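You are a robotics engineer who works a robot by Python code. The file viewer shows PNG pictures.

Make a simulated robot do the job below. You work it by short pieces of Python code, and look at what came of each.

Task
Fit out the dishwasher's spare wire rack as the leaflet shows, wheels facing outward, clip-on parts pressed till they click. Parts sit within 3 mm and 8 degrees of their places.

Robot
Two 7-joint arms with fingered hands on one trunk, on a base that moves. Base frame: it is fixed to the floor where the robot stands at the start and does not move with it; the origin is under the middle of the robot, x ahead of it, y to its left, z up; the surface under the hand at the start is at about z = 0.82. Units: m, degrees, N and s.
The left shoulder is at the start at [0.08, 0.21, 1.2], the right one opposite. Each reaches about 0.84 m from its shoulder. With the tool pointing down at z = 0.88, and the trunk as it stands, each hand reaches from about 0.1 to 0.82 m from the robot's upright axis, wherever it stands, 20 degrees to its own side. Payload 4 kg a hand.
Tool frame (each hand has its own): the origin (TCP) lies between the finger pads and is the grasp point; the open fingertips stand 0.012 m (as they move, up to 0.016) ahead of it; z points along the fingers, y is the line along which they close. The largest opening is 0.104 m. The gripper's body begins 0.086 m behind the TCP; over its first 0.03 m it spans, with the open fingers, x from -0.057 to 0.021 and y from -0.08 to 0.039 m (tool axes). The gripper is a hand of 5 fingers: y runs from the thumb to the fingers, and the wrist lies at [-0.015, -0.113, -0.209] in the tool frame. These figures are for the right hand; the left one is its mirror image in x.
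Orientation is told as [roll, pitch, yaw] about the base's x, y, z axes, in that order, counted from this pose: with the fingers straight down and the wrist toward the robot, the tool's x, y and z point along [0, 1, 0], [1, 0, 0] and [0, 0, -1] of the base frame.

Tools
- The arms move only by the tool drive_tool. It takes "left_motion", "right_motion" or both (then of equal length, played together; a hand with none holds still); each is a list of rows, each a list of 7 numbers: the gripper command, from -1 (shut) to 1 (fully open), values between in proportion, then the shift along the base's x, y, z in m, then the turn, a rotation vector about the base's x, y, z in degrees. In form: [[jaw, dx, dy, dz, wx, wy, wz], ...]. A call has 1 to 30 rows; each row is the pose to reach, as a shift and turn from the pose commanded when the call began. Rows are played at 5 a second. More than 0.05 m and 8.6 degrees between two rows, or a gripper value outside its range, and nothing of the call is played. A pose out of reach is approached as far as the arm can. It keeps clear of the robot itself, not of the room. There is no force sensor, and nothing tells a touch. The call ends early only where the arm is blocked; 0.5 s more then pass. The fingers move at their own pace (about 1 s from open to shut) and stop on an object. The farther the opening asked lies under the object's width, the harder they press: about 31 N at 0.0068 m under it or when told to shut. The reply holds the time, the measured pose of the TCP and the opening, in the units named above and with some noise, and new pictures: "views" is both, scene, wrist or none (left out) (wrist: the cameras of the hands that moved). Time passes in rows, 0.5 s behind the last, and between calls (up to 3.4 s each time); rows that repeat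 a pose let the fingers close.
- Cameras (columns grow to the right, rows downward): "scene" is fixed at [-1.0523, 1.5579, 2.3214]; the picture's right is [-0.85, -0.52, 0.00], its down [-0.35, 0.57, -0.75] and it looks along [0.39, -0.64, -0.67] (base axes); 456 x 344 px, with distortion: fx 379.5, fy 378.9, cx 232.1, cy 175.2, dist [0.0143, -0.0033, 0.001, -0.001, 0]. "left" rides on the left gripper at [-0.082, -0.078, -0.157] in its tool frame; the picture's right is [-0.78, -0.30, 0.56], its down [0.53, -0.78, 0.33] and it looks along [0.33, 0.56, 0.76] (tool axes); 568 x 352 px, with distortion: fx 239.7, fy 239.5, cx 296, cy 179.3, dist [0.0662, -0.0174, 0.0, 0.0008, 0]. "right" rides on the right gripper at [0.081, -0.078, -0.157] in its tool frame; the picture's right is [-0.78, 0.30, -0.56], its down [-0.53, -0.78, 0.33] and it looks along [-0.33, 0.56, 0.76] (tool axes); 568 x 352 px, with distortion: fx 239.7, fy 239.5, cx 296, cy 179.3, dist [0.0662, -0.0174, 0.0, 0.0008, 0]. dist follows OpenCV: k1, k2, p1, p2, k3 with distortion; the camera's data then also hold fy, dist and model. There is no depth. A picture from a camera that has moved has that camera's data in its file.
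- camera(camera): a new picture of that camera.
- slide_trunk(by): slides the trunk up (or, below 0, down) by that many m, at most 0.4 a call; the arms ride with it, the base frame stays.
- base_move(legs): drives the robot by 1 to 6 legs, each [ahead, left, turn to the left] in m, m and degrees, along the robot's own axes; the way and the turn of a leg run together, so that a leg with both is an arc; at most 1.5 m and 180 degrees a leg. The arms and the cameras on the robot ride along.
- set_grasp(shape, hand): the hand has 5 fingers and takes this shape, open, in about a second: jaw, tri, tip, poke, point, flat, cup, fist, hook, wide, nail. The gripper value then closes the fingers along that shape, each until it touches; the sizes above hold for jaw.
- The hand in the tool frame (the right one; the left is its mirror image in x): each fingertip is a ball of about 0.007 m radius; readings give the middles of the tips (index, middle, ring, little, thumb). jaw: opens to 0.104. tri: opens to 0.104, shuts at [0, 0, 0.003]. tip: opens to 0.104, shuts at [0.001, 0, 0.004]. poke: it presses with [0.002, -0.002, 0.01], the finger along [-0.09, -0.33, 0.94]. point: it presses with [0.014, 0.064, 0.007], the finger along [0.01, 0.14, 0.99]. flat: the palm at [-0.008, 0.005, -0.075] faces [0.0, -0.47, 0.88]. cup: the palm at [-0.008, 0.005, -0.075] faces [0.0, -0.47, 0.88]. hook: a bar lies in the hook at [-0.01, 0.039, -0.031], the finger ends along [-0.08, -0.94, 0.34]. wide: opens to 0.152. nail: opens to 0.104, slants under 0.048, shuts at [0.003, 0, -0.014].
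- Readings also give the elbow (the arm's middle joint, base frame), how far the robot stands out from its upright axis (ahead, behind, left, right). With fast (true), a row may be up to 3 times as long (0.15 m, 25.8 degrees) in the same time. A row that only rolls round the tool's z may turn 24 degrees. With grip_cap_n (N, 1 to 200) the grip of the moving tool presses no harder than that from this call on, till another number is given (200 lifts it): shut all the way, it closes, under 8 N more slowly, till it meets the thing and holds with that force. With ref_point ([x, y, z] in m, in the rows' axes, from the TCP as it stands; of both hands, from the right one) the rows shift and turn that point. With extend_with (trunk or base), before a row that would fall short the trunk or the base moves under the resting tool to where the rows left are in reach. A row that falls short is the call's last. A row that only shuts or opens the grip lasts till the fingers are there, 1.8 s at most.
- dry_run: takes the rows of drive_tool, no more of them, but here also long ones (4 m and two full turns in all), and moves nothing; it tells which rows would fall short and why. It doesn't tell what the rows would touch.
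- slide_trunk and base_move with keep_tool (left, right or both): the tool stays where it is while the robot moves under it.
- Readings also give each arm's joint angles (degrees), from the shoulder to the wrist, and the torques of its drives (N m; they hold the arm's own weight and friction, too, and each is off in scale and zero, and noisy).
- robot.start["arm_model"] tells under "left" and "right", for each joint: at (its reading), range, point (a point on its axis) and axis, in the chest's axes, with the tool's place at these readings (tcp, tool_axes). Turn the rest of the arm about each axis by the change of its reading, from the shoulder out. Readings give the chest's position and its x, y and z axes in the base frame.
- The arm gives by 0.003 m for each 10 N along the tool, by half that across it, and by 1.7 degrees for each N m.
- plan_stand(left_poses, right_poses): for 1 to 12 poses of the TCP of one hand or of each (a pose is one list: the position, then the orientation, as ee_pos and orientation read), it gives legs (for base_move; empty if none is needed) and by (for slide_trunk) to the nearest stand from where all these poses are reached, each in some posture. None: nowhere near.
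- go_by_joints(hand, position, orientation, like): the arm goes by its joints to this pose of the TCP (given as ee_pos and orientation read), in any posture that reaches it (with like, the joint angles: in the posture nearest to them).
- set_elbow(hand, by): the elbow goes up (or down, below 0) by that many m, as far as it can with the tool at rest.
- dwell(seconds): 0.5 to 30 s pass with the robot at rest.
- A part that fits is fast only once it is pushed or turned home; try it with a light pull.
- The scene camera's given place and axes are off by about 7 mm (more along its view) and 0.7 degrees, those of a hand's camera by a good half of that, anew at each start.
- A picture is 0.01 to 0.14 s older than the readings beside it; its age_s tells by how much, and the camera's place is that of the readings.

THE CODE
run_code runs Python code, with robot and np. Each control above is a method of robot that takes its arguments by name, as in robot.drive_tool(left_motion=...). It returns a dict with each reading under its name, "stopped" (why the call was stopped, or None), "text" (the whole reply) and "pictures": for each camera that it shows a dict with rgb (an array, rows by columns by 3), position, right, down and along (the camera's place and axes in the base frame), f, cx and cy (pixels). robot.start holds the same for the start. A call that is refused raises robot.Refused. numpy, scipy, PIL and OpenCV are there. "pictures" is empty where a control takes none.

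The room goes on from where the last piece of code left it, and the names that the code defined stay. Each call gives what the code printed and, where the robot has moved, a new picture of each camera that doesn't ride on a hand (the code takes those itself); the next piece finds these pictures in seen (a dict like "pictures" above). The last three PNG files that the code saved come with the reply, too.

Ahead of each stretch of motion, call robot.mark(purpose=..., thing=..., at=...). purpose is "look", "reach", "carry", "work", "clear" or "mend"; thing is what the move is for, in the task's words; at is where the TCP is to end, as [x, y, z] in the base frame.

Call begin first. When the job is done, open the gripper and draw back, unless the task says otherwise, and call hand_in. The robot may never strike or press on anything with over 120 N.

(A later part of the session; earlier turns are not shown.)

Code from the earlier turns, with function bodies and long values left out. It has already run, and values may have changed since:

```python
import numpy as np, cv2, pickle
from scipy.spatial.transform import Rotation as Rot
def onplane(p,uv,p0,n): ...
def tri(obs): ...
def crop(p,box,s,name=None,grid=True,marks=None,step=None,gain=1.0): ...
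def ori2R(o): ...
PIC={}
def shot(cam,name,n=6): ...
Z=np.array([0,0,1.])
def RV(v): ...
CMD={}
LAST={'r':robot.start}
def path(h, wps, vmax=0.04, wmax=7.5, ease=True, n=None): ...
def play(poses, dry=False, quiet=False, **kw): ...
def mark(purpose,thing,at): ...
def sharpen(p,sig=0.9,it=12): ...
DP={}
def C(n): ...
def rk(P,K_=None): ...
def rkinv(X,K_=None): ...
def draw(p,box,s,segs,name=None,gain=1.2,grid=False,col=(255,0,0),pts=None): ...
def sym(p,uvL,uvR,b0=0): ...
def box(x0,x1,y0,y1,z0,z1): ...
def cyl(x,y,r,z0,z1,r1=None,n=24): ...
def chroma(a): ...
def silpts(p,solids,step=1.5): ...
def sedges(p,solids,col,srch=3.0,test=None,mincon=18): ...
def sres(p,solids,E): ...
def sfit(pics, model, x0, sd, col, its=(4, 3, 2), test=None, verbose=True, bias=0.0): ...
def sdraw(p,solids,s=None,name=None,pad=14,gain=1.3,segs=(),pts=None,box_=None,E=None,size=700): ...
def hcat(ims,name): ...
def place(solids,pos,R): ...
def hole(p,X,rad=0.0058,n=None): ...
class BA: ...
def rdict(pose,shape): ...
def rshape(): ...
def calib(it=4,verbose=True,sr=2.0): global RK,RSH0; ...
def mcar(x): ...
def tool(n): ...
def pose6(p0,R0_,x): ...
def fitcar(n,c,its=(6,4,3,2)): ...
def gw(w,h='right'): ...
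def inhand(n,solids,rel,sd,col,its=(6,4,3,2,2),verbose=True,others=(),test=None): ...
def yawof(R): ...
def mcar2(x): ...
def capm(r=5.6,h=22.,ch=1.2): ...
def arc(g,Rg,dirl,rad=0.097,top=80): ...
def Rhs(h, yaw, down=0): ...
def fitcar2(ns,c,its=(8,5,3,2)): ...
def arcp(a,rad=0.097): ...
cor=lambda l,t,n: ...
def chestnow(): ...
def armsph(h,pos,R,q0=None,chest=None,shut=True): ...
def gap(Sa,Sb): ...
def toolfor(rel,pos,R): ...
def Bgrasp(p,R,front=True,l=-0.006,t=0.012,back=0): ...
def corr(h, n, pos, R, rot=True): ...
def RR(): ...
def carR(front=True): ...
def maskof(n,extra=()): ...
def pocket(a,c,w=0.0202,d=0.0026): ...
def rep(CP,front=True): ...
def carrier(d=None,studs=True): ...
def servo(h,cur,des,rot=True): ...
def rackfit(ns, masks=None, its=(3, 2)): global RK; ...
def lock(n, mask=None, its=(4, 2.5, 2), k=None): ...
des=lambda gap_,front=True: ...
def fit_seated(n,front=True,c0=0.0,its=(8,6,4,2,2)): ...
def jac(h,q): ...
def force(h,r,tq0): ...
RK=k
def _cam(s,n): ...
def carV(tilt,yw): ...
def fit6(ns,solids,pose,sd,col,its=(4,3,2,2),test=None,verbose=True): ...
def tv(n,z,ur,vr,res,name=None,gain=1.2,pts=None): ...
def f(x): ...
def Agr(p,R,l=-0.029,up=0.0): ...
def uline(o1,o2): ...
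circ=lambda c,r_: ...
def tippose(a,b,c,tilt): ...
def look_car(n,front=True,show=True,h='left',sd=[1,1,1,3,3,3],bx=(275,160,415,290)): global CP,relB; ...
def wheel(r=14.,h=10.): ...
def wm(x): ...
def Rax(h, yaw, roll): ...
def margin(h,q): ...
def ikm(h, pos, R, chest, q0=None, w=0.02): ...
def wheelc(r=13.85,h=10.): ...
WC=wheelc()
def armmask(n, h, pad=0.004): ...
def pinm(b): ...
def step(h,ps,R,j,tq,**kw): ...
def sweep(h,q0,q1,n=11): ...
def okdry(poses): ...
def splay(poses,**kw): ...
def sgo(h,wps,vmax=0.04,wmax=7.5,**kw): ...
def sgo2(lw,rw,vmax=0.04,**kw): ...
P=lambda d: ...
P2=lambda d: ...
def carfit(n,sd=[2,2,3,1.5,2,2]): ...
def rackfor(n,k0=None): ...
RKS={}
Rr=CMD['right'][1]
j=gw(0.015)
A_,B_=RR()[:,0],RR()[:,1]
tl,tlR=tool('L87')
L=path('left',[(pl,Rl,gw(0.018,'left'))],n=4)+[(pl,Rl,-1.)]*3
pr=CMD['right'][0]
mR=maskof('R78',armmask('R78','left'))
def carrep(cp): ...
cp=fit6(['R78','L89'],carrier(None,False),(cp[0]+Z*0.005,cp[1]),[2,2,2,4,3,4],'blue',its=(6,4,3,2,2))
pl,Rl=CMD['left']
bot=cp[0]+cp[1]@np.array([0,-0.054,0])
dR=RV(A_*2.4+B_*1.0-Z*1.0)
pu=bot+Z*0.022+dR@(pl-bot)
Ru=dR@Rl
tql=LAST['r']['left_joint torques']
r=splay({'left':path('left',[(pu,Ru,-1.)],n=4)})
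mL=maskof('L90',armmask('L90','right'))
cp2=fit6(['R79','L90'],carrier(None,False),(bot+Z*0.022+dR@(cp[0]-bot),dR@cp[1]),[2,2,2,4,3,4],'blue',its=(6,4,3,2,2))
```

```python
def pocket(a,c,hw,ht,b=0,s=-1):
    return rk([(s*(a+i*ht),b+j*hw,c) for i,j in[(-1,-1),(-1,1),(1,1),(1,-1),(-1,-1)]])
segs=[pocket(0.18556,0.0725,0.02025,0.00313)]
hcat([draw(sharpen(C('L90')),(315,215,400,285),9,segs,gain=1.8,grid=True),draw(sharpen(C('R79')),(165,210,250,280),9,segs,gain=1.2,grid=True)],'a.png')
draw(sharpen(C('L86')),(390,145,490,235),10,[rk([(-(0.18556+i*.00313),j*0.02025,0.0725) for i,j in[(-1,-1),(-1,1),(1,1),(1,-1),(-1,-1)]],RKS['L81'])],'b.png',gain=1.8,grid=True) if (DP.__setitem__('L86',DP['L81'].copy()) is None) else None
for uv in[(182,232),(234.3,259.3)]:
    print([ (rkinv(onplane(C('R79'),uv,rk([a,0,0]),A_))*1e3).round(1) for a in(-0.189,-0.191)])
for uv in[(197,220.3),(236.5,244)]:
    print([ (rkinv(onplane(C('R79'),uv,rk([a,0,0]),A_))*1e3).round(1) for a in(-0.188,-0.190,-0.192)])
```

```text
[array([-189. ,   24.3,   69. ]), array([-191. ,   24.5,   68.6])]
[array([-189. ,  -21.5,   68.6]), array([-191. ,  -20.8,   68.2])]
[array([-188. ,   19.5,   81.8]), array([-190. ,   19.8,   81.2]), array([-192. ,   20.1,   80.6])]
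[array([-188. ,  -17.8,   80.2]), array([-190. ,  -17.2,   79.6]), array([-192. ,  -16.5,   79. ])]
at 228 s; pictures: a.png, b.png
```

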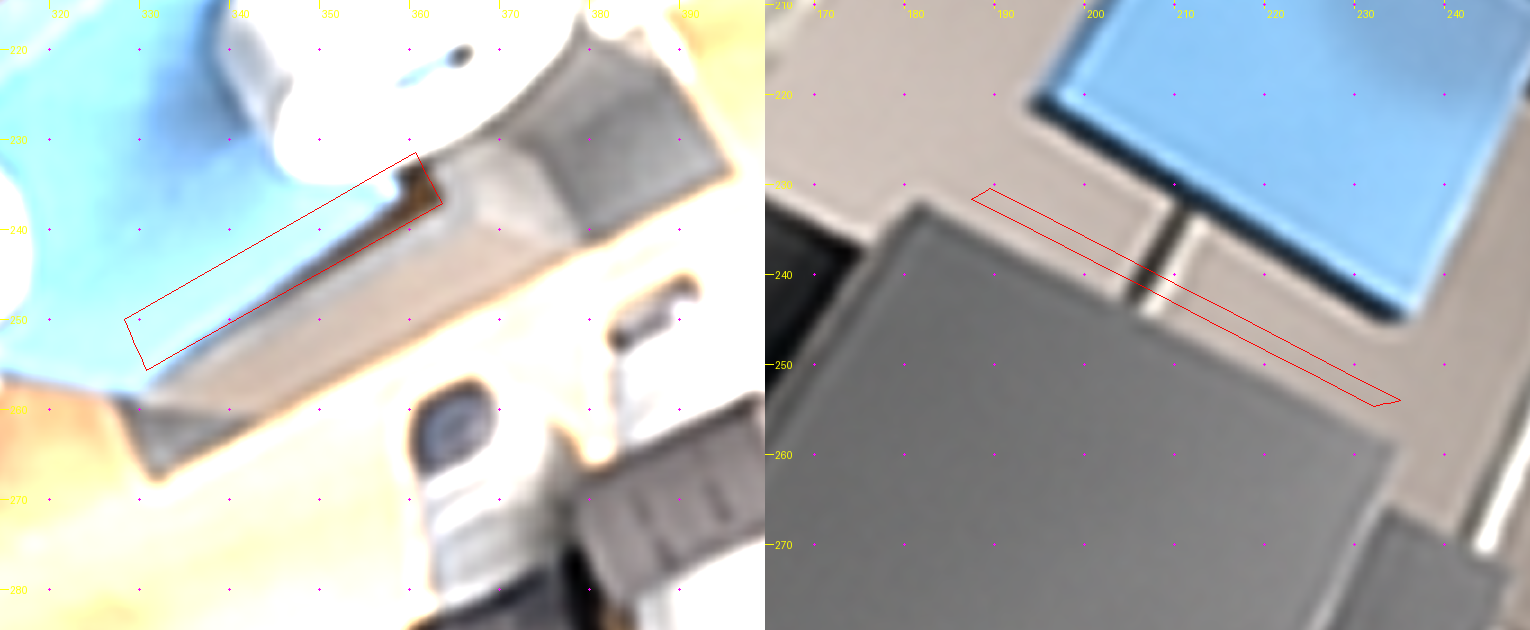

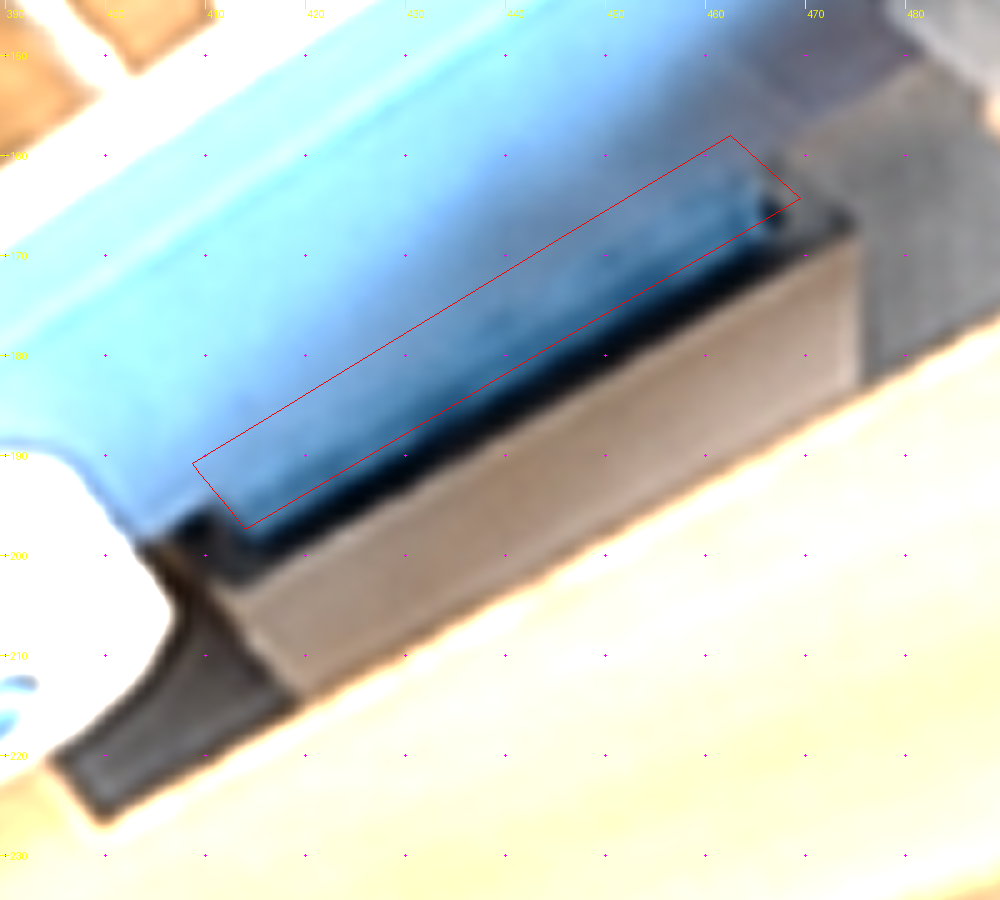

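```python
X,e=tri([(C('L90'),(367.3,238.6)),(C('R79'),(234.3,259.3))]);print(rkinv(X)*1e3,e,rkinv(onplane(C('L90'),(363,236.5),X,Z))*1e3)
bot=cp2[0]+cp2[1]@np.array([0,-0.054,0]);dR=carR(True)@cp2[1].T
tg=rk([-0.1843,0.0013,0.0725]);pl,Rl=CMD['left']
pu=tg+dR@(pl-bot);Ru=dR@Rl;mark('mend','wheel carrier',pu)
r=splay({'left':path('left',[(pu,Ru,-1.)],n=3)});print(force('left',r,tql))
shot('right','R80');shot('left','L91')
DP['R80']=DP['R78'].copy();mL=maskof('L91',armmask('L91','right'));DP['L91']=DP['L90'].copy();lock('L91',mL)
cp3=fit6(['R80','L91'],carrier(None,False),(tg+Z*0.054,carR(True)),[2,2,2,4,3,4],'blue',its=(6,4,3,2,2));carrep(cp3)
segs=[pocket(0.1843,0.069,0.0203,0.0031,0.0013)]
hcat([draw(sharpen(C('L91')),(315,215,400,285),9,segs,gain=1.6,grid=True),draw(sharpen(C('R80')),(165,210,250,280),9,segs,gain=1.2,grid=True)],'a.png')
```

```text
[-190.30871657  -21.32348392   68.22870855] [[-0.3, 0.1], [0.3, 0.3]] [-186.62554267  -18.77382115   68.22870855]
t 228.6 stopped None base [-0.0818, 0.1785, 19.5] chest [-0.078, 0.1792, 1.2002]
  left uvz [0.4998 0.2915 0.9659] ori [ 2.  -2.2 -0.6] err [-0.7  0.8  0.4] [ 0.1 -0.2 -0.2] w 0.0025 elb [0.293 0.584 1.124] 
    q [34.0, 75.8, -85.1, 105.5, 40.2, -85.3, 67.5] tq [-1.58, 12.66, 4.93, 0.27, -1.01, 0.21, 0.02]
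[-2.   0.6  1.7]
lock L91 562 med 0.09 [ 0.7 -2.1  1.3] [-0.09 -0.1   0.06]
n [214, 115] med 0.38 x [-1.1   0.59  0.55 -0.08  0.29 -0.7 ] sd [0.08 0.09 0.08 0.13 0.17 0.12]
top [-184.8    2.2  146.3] tongue end [-184.9    3.1   73.1] rot [0.7 0.1 0.3]
at 229 s; pictures: scene, a.png
```

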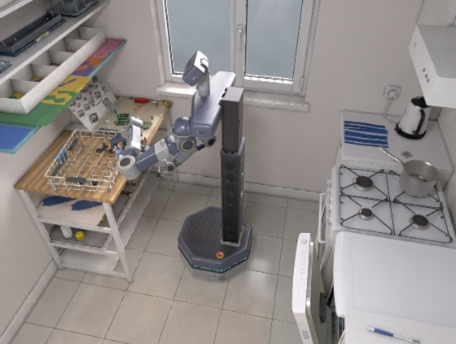

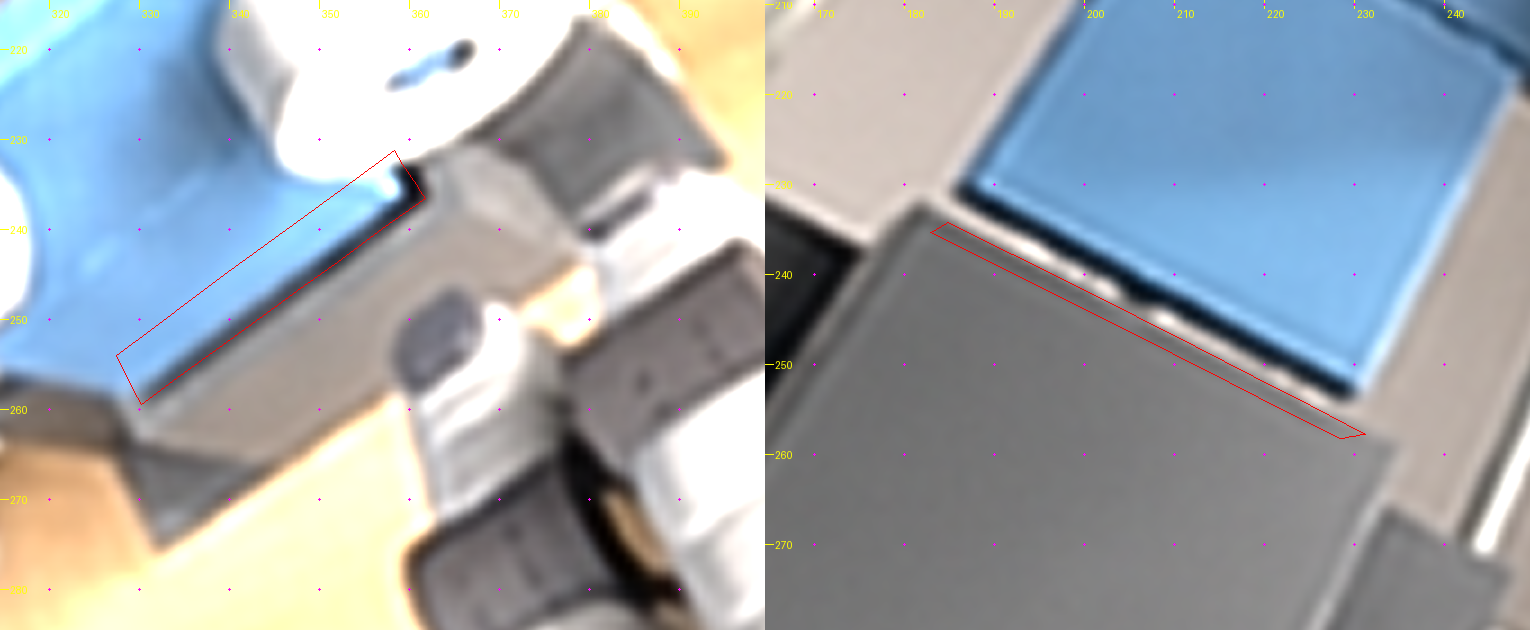

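```python
pl,Rl=CMD['left'];p1=pl+RR()@np.array([0.0008,-0.0015,0]);tql=LAST['r']['left_joint torques']
r=play({'left':[(p1-Z*d,Rl,-1.) for d in(0.001,0.005,0.010,0.016)]});print(force('left',r,tql))
shot('right','R81');shot('left','L92')
hcat([crop(sharpen(PIC['R81']),(130,110,330,300),4,grid=False),crop(sharpen(PIC['L92']),(250,160,420,300),4,grid=False)],'a.png')
```

```text
t 229.6 stopped None base [-0.0818, 0.1785, 19.5] chest [-0.0779, 0.1791, 1.2002]
  left uvz [0.5033 0.2882 0.9516] ori [ 2.  -2.2 -0.4] err [ 1.8 -1.1  2.1] [ 0.1 -0.2 -0. ] w 0.0025 elb [0.291 0.581 1.117] 
    q [33.9, 73.8, -86.9, 104.5, 37.8, -83.8, 68.0] tq [-1.48, 13.02, 5.33, 0.6, -1.06, 0.19, 0.11]
[ 0.8 -0.2 -1.7]
at 230 s; pictures: scene, a.png
```

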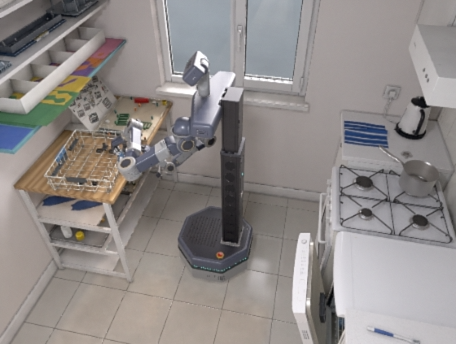

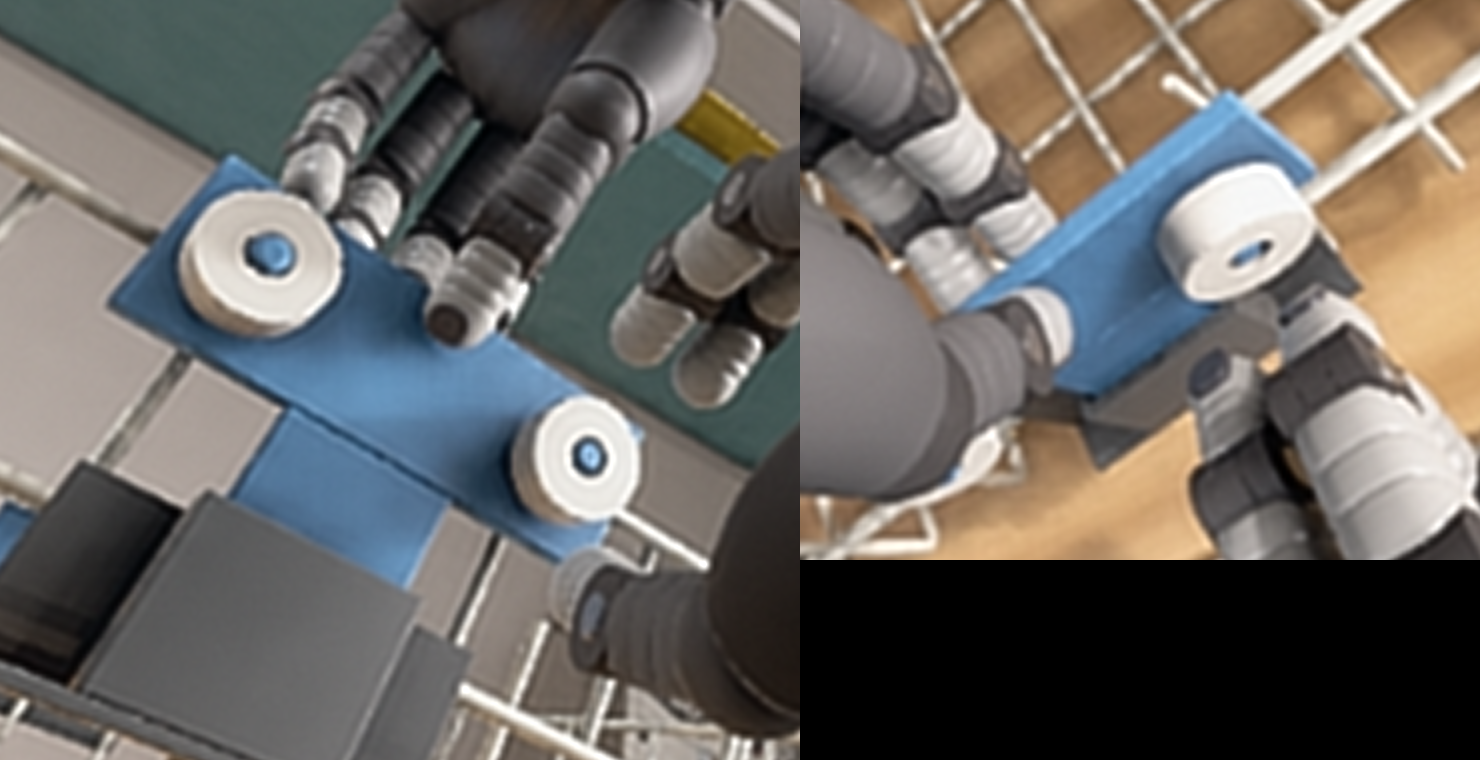

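```python
tp,tR=tool('R80');pr=CMD['right'][0]+(rk([-0.2175,-0.0385,0.089])-tp);Rr=Rax('right',RK['yaw'],90);jj=gw(0.003)
pl,Rl=CMD['left'];RB=RR()@ori2R([0,0,0])
r=play({'right':path('right',[(pr,Rr,jj)],n=3)+[(pr,Rr,jj)]*2,'left':[(pl,Rl,-1.)]*3+[(pl,Rl,gw(0.008,'left')),(pl,Rl,gw(0.016,'left')),(pl,Rl,gw(0.016,'left'))]},quiet=True)
shot('right','R82');shot('left','L93')
hcat([crop(sharpen(PIC['R82']),(130,110,330,300),4,grid=False),crop(sharpen(PIC['L93']),(250,160,420,300),4,grid=False)],'a.png')
print(r['left_fingertips'])
```

```text
[[-0.0057, 0.0136, 0.0045], [0.0102, 0.0144, 0.0031], [0.0271, 0.0146, 0.0005], [0.0421, 0.0181, -0.0119], [-0.0002, -0.0162, 0.0028]]
at 233 s; pictures: scene, a.png
```

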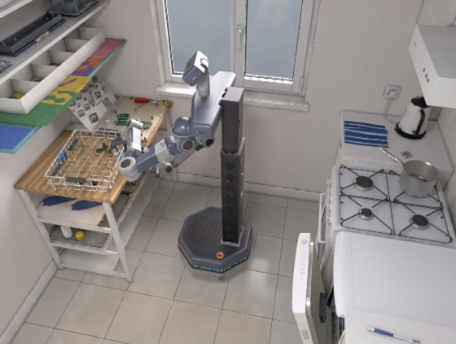

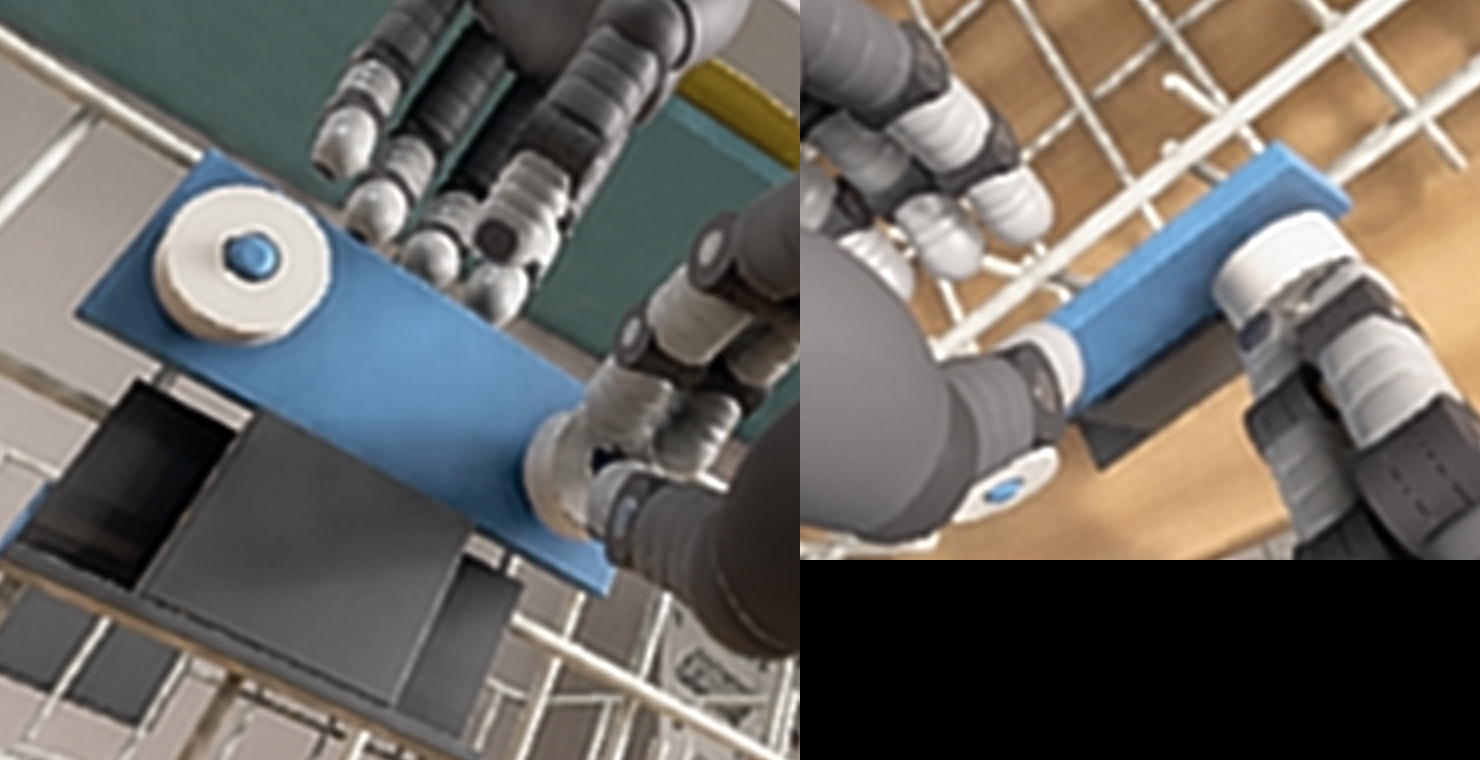

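```python
DP['L93']=DP['L91'].copy();lock('L93',maskof('L93',armmask('L93','right')));tl,tlR=tool('L93')
pl,Rl=CMD['left'];jl=gw(0.016,'left')
# commanded minus true offset
off=pl-tl;print(off@RR()*1e3)
pp=rk([-0.1855+0.0162,0.001,0.1205])+off;mark('work','wheel carrier',pp)
r=splay({'left':[(pp*0.5+pl*0.5+Z*0.005,Rot.from_matrix([Rl,RB]).mean().as_matrix(),jl),(pp+Z*0.006,RB,jl),(pp+Z*0.003,RB,jl)]},quiet=True,grip_cap_n=200);tql=r['left_joint torques']
shot('right','R83');shot('left','L94')
def shiftof(n0,n1,box_,chan=None):
    a=PIC[n0]['rgb'].mean(2).astype(np.float32);b=PIC[n1]['rgb'].mean(2).astype(np.float32);m=np.zeros(a.shape,np.uint8);cv2.fillPoly(m,[np.array(box_,np.int32)],1)
    M=np.eye(2,3,dtype=np.float32);cc,M=cv2.findTransformECC(b,a,M,cv2.MOTION_TRANSLATION,(3,100,1e-6),m,1);return -M[:,2]
CB=[(145,190),(182,143),(215,165),(205,200),(185,203)];PB=[(140,245),(165,208),(188,219),(170,255),(230,285),(165,275)]
def relshift(n0,n1): 
    c=shiftof(n0,n1,CB);p=shiftof(n0,n1,PB);d=c-p;return 'carrier vs pocket: down %.2f mm, right %.2f mm'%(-(d@[0.6,-0.8])*0.75,(d@[0.85,0.53])*0.7)
for i,d in enumerate([0.002,0.006]):
    r=step('left',[pp-Z*d],RB,jl,tql);shot('right','R83_%d'%i);print(relshift('R83','R83_%d'%i),r['left_fingertips'][4])
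shot('left','L95')
hcat([crop(sharpen(PIC['R83_1']),(130,110,330,300),4,grid=False),crop(sharpen(PIC['L95']),(250,160,420,300),4,grid=False)],'a.png')
```

```text
lock L93 520 med 0.08 [ 1.6 -1.2 -0.7] [-0.02 -0.07  0.09]
[-1.81608959  1.30168433  1.65886559]
cmd [-171.1    2.3  120.2] act [-170.4    1.2  120. ] F [ 0.4 -0.7  3. ] w 0.0171 0.0171 None
carrier vs pocket: down -0.02 mm, right 0.07 mm [-0.0003, -0.0148, 0.0035]
cmd [-171.1    2.3  116.2] act [-171.1    2.1  120.3] F [-0.  -0.1 10.3] w 0.0166 0.0166 None
carrier vs pocket: down 0.02 mm, right 0.18 mm [-0.0005, -0.0142, 0.0032]
at 235 s; pictures: scene, a.png
```

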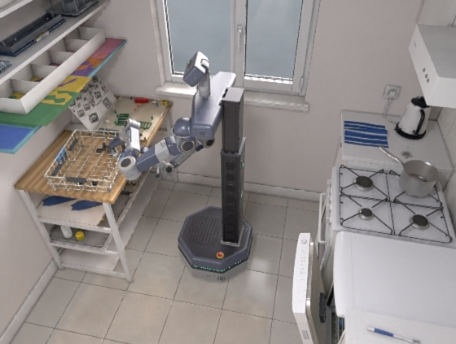

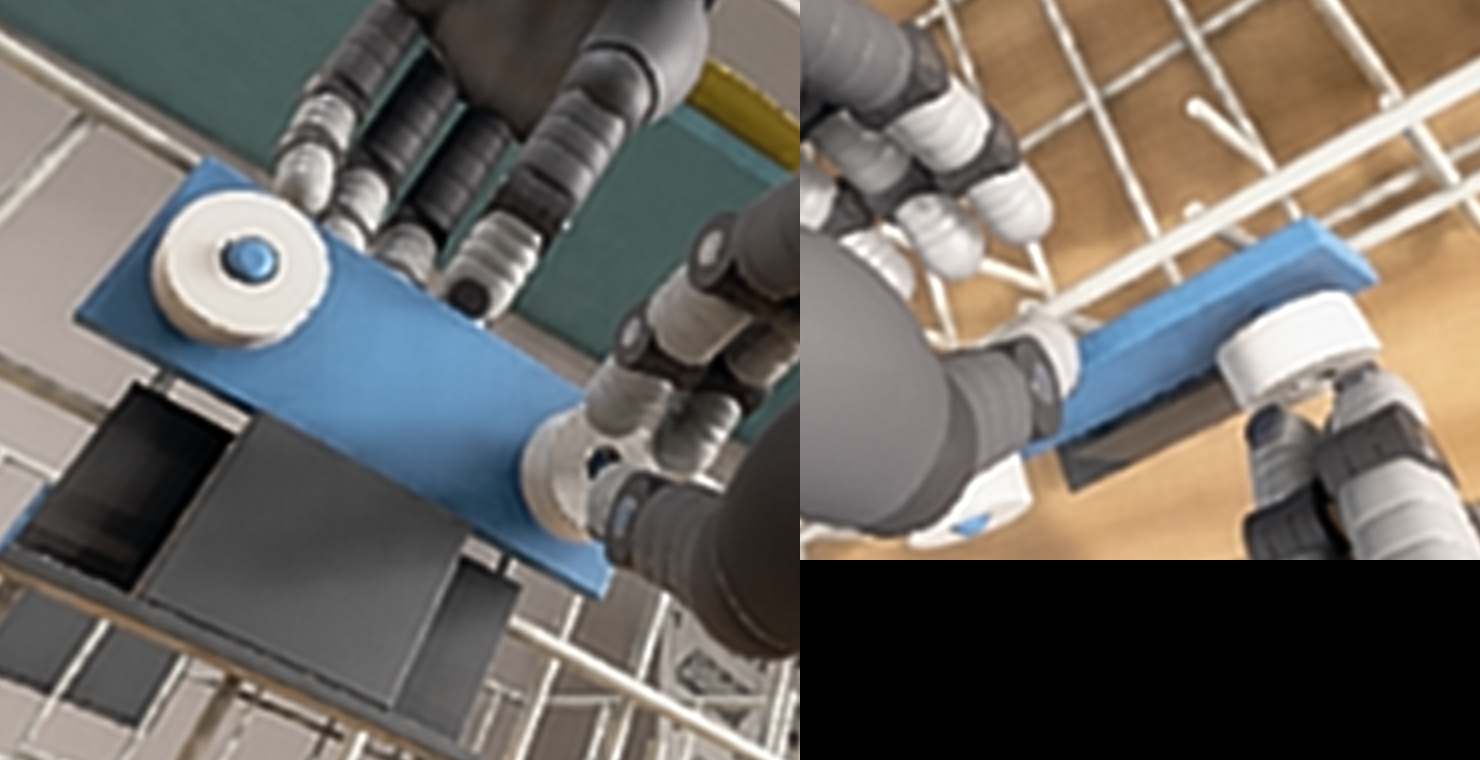

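```python
DP['L95']=DP['L93'].copy();lock('L95',maskof('L95',armmask('L95','right')));tl,tlR=tool('L95')
th=tl+tlR@np.array([-0.0005,-0.0142,0.0032]);print(rkinv(th)*1e3)
DP['R83_1']=DP['R78'].copy();lock('R83_1',maskof('R83_1',armmask('R83_1','left')))
segs=[rk([(-0.1765,-0.03,0.112),(-0.1765,0.03,0.112)]),rk([(-0.1877,-0.03,0.1085),(-0.1877,0.03,0.1085)]),rk([(-0.1821,-0.03,0.1085),(-0.1821,0.03,0.1085)])]
hcat([draw(sharpen(C('L95')),(285,220,345,275),12,segs,gain=1.1,grid=True,pts=[th]),draw(sharpen(C('R83_1')),(220,155,280,210),12,segs,gain=1.3,grid=True,pts=[th])],'a.png')
```

```text
lock L95 567 med 0.09 [ 0.8 -2.1 -0.3] [-0.   -0.15  0.  ]
[-184.73932642   -0.5876266   116.74295224]
lock R83_1 176 med 0.22 [ 0.8 -1.7 -1.5] [-0.05  0.1   0.19]
at 235 s; pictures: a.png
```

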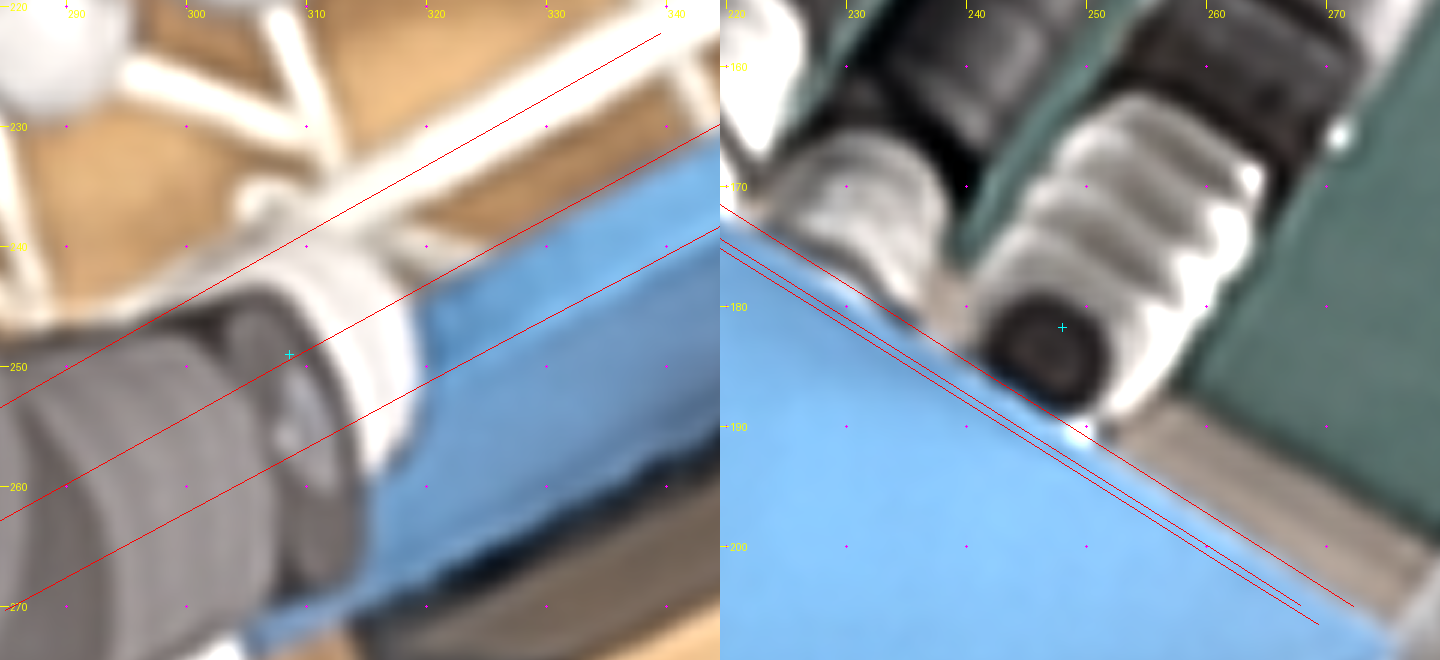

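```python
pp2=pp-A_*0.0035
r=play({'left':[(pp+Z*0.003-A_*0.001,RB,jl),(pp2+Z*0.003,RB,jl),(pp2-Z*0.002,RB,jl),(pp2-Z*0.006,RB,jl)]},quiet=True)
shot('right','R84');print(force('left',r,tql),relshift('R83','R84'),r['left_fingertips'][4])
for i,d in enumerate([0.011,0.016]):
    r=step('left',[pp2-Z*d],RB,jl,tql);shot('right','R84_%d'%i);print(relshift('R83','R84_%d'%i),r['left_fingertips'][4])
shot('left','L96')
hcat([crop(sharpen(PIC['R84_1']),(130,110,330,300),4,grid=False),crop(sharpen(PIC['L96']),(250,160,420,300),4,grid=False)],'a.png')
```

```text
[ 0.5 -0.3  2. ] carrier vs pocket: down 0.06 mm, right 0.25 mm [0.0013, -0.016, 0.003]
cmd [-174.6    2.3  111.2] act [-175.2   -0.2  114.8] F [-2.1  0.2  9.3] w 0.0166 0.0166 None
carrier vs pocket: down 0.19 mm, right 0.14 mm [0.0013, -0.016, 0.003]
cmd [-174.6    2.3  106.2] act [-175.1    1.3  105.4] F [-0.7 -0.6 -1.4] w 0.0169 0.0169 None
carrier vs pocket: down 0.03 mm, right 0.27 mm [-0.0005, -0.0186, 0.0036]
at 237 s; pictures: scene, a.png
```

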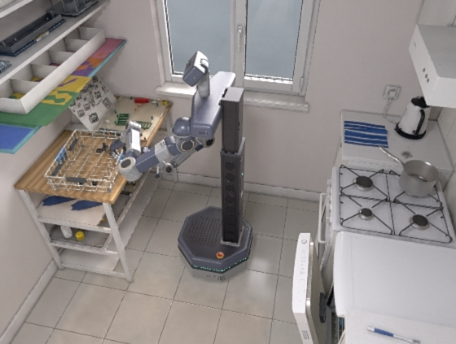

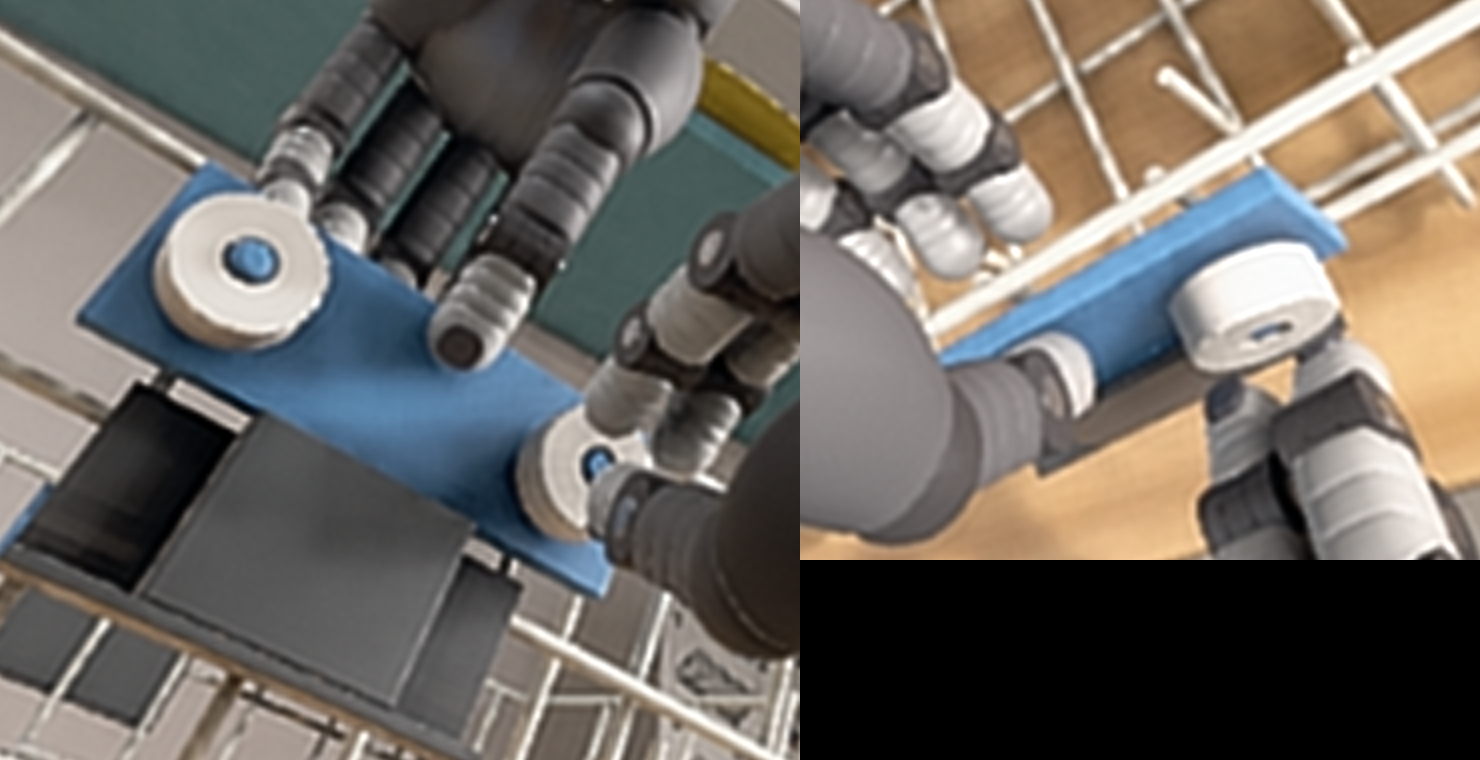

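```python
pp3=pp-A_*0.0008;mark('mend','wheel carrier',pp3)
r=play({'left':[(pp2-Z*0.006-A_*0.001,RB,jl),(pp2+Z*0.004-A_*0.001,RB,jl),(pp3+Z*0.004,RB,jl),(pp3-Z*0.001,RB,jl),(pp3-Z*0.005,RB,jl)]},quiet=True)
shot('right','R85');print(force('left',r,tql),relshift('R83','R85'),r['left_fingertips'][4])
for i,d in enumerate([0.010,0.015]):
    r=step('left',[pp3-Z*d],RB,jl,tql);shot('right','R85_%d'%i);print(relshift('R83','R85_%d'%i),r['left_fingertips'][4])
    if force('left',r,tql)[2]<5: break
shot('left','L97')
hcat([crop(sharpen(PIC['R85_%d'%i]),(220,155,280,210),12,gain=1.3),crop(sharpen(PIC['L97']),(285,220,345,275),12)],'a.png')
```

```text
[ 0.2 -0.5  3.1] carrier vs pocket: down 0.46 mm, right 0.32 mm [0.0003, -0.014, 0.0027]
cmd [-171.9    2.3  112.2] act [-171.     1.2  118.9] F [-1.6 -0.3 12.1] w 0.0185 0.0185 None
carrier vs pocket: down 0.49 mm, right 0.29 mm [0.0009, -0.0137, 0.0023]
cmd [-171.9    2.3  107.2] act [-171.7    0.5  117.7] F [-2.   0.4 20.7] w 0.018 0.018 None
carrier vs pocket: down 0.54 mm, right 0.48 mm [0.0009, -0.0137, 0.0023]
at 240 s; pictures: scene, a.png
```

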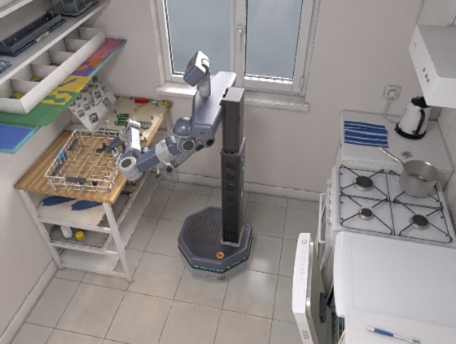

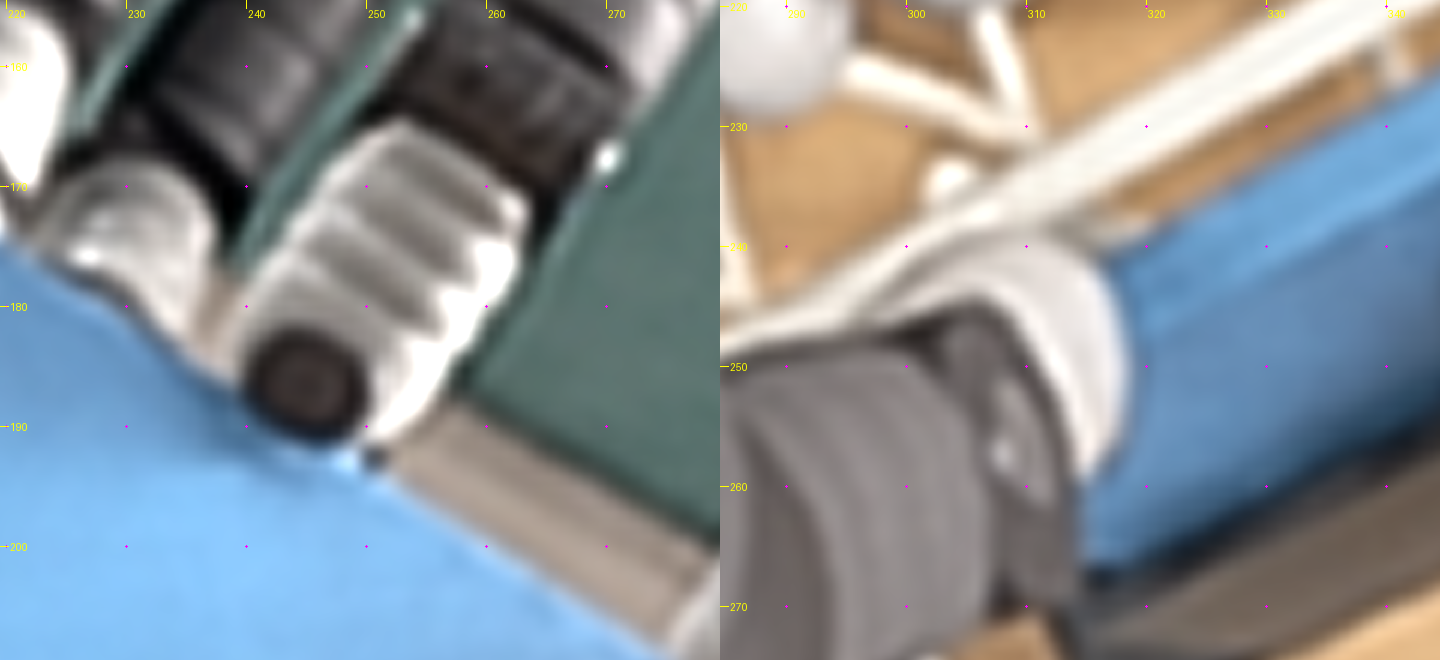

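```python
r=step('left',[pp3-Z*0.020],RB,jl,tql);shot('right','R86');print(relshift('R83','R86'))
DP['R86']=DP['R83_1'].copy();tp,tR=tool('R86')
r2=inhand('R86',WC,(np.array([0,0,0.023]),np.diag([1,-1,-1.])),[1.5,1.5,2,2,2,0.01],'any',its=(4,3,2,2),test=lambda p,q,ci,co:q[0]<276 or q[1]>238);print(r2[0]*1e3,rkinv(tp)*1e3)
sdraw(sharpen(C('R86')),place(WC,*LAST['pose']),name='b.png',gain=1)
pc,Rr=CMD['right'];tq0=r['right_joint torques'];mark('work','wheel',pc+A_*0.01)
if force('left',r,tql)[2]>15:
    r=step('right',[pc+A_*d for d in(0.004,0.008,0.011)],Rr,jj,tq0);shot('right','R87');shot('left','L98')
    hcat([crop(sharpen(PIC['R87']),(130,110,330,300),4,grid=False),crop(sharpen(PIC['L98']),(290,190,420,300),5,grid=False)],'a.png')
```

```text
cmd [-171.9    2.3  102.2] act [-171.5    0.3  117.5] F [-2.6  1.1 29.4] w 0.0182 0.0182 None
carrier vs pocket: down 0.53 mm, right 0.57 mm
n [36] med 0.07 x [-2.05 -1.25  2.2   0.29 -0.19  0.  ] sd [0.54 0.54 1.41 1.85 1.82 0.01]
[-2.0490718   1.25037697 20.79588217] [-219.38472395  -39.2109335    88.97249722]
cmd [-205.9  -36.1   90.6] act [-210.8  -36.6   90.5] F [-3.8  0.1 -0.7] w 0.0043 0.0178 None
at 242 s; pictures: scene, b.png, a.png
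```

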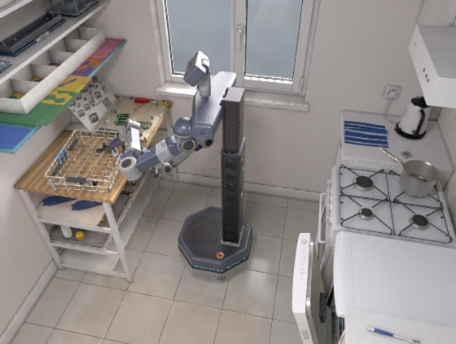

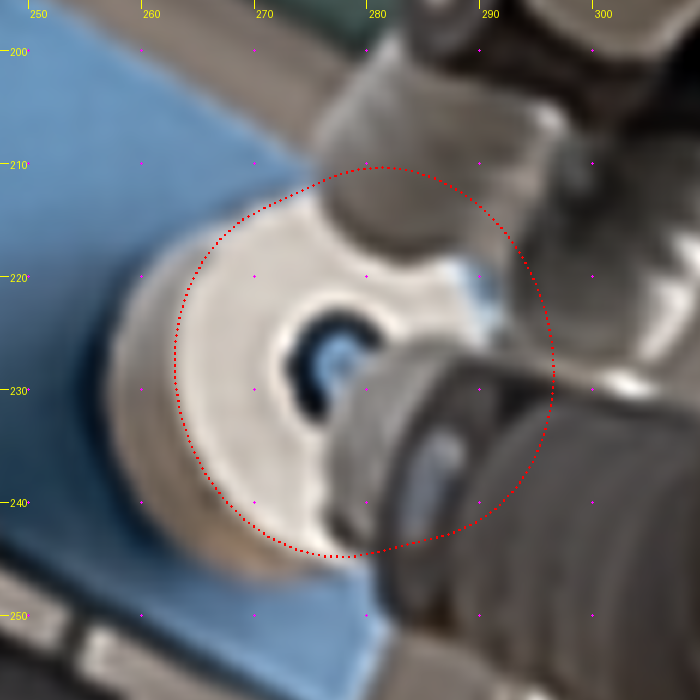

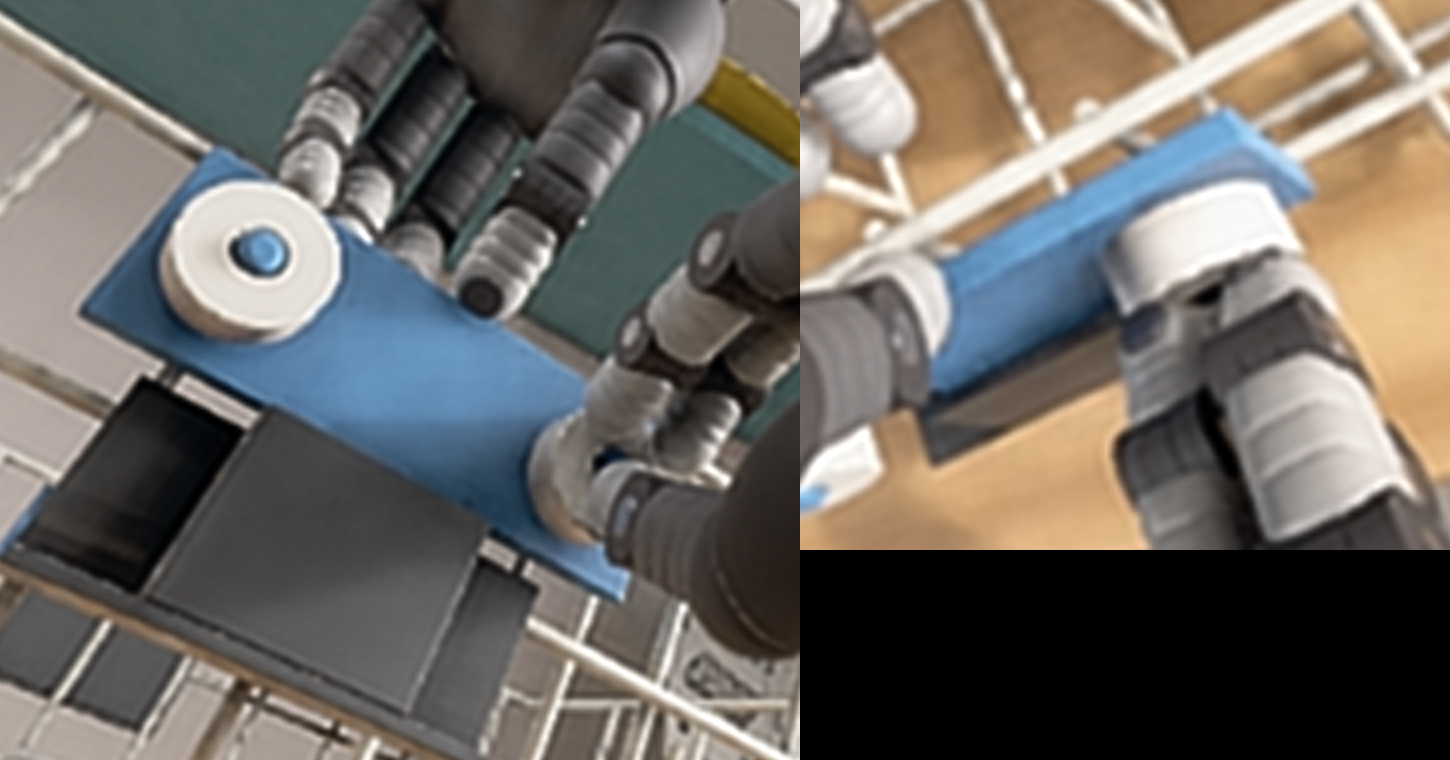

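```python
r=step('right',[pc+A_*d for d in(0.014,)],Rr,jj,tq0);shot('right','R88');shot('left','L99')
r=step('right',[pc+A_*d for d in(0.017,)],Rr,jj,tq0);shot('right','R89');shot('left','L100')
hcat([crop(sharpen(PIC[n]),(320,200,400,270),6,grid=True,gain=0.9) for n in('L98','L99','L100')],'a.png')
WB=[(345,232),(372,222),(385,232),(380,240),(350,252)];KB=[(325,240),(372,208),(388,218),(385,222),(370,216),(340,232),(335,250)];RB_=[(320,226),(380,190),(395,195),(325,234)]
for n in('L99','L100'): print(n,'wheel',shiftof('L98',n,WB).round(2),'carrier',shiftof('L98',n,KB).round(2))
```

```text
cmd [-202.9  -36.1   90.6] act [-211.1  -35.9   89.9] F [-10.4  -0.5  -2.2] w 0.0021 0.0178 None
cmd [-199.9  -36.1   90.6] act [-209.7  -36.7   89.7] F [-15.1  -1.4  -2.9] w 0.0028 0.0191 None
L99 wheel [-0.32 -1.98] carrier [-0.06 -1.18]
L100 wheel [-0.16 -2.32] carrier [ 0.05 -1.08]
at 243 s; pictures: scene, a.png
```

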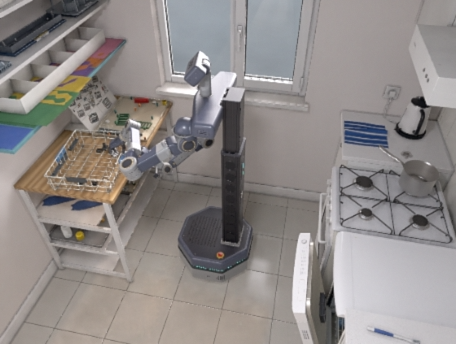

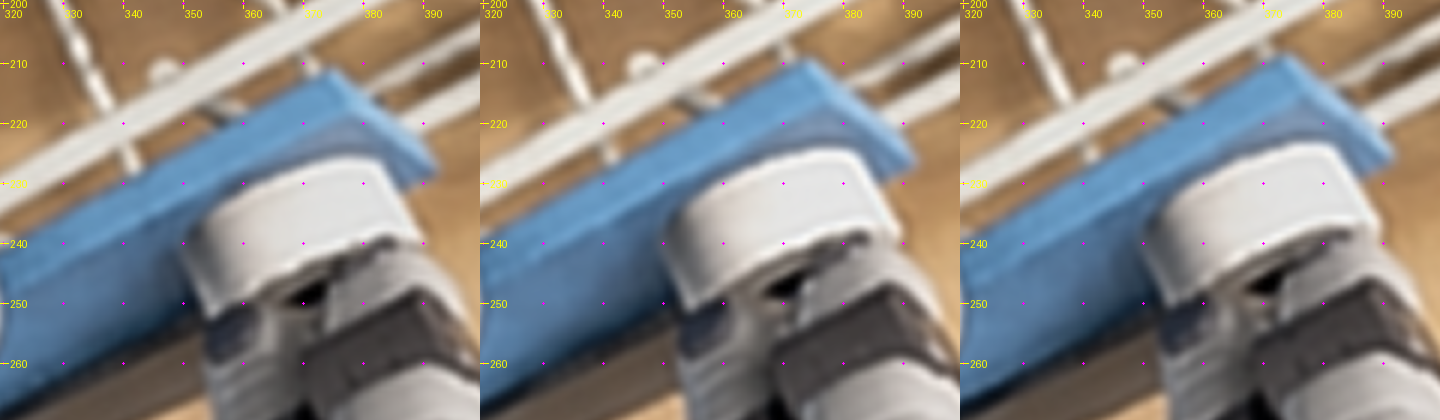

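```python
Rg=RV(B_*-2.5)@Rr
r=play({'right':[(pc+A_*d,Rr,jj) for d in(0.010,0.005)]+[(pc+A_*0.003,Rr,gw(0.02)),(pc+A_*0.003,Rg,gw(0.036))]},quiet=True)
shot('right','R90');DP['R90']=DP['R86'].copy()
r2=inhand('R90',WC,(np.array([0,0,0.022]),np.diag([1,-1,-1.])),[2,2,2,3,3,0.01],'any',its=(4,3,2,2));print(r2[0]*1e3)
tp,tR=tool('R90');pg=CMD['right'][0]+tR@(r2[0]-np.array([0,-0.0003,0.0060]));print(rkinv(pg)*1e3)
crop(sharpen(C('R90')),(255,205,305,255),14,'b.png',gain=0.9)
assert abs(rkinv(pg)[0]+0.2005)<0.003
r=play({'right':[(CMD['right'][0]*0.5+pg*0.5,Rg,gw(0.036)),(pg,Rg,gw(0.036)),(pg,Rg,gw(0.018)),(pg,Rg,gw(0.018))]},quiet=True,grip_cap_n=9)
shot('right','R91');shot('left','L101');tq1=r['right_joint torques'];j=gw(0.018)
r=step('right',[pg-A_*0.003],Rg,j,tq1);shot('right','R92');shot('left','L102')
hcat([crop(sharpen(C(n)),(250,190,325,260),6.5) for n in('R91','R92')],'a.png')
hcat([crop(sharpen(PIC[n]),(320,200,400,270),6,grid=True,gain=0.9) for n in('L101','L102')],'c.png')
```

```text
n [69] med 0.2 x [ 0.22  0.98  1.17 -1.05 -0.08  0.  ] sd [0.39 0.38 0.88 2.1  2.04 0.01]
[ 0.21518696 -0.9842923  20.82932994]
[-199.07247199  -35.7832757    90.48670095]
cmd [-202.1  -35.8   90.5] act [-201.9  -36.    88.1] F [-0.5 -0.  -0.1] w 0.0221 0.0184 None
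at 248 s; pictures: scene, b.png, a.png, c.png
```

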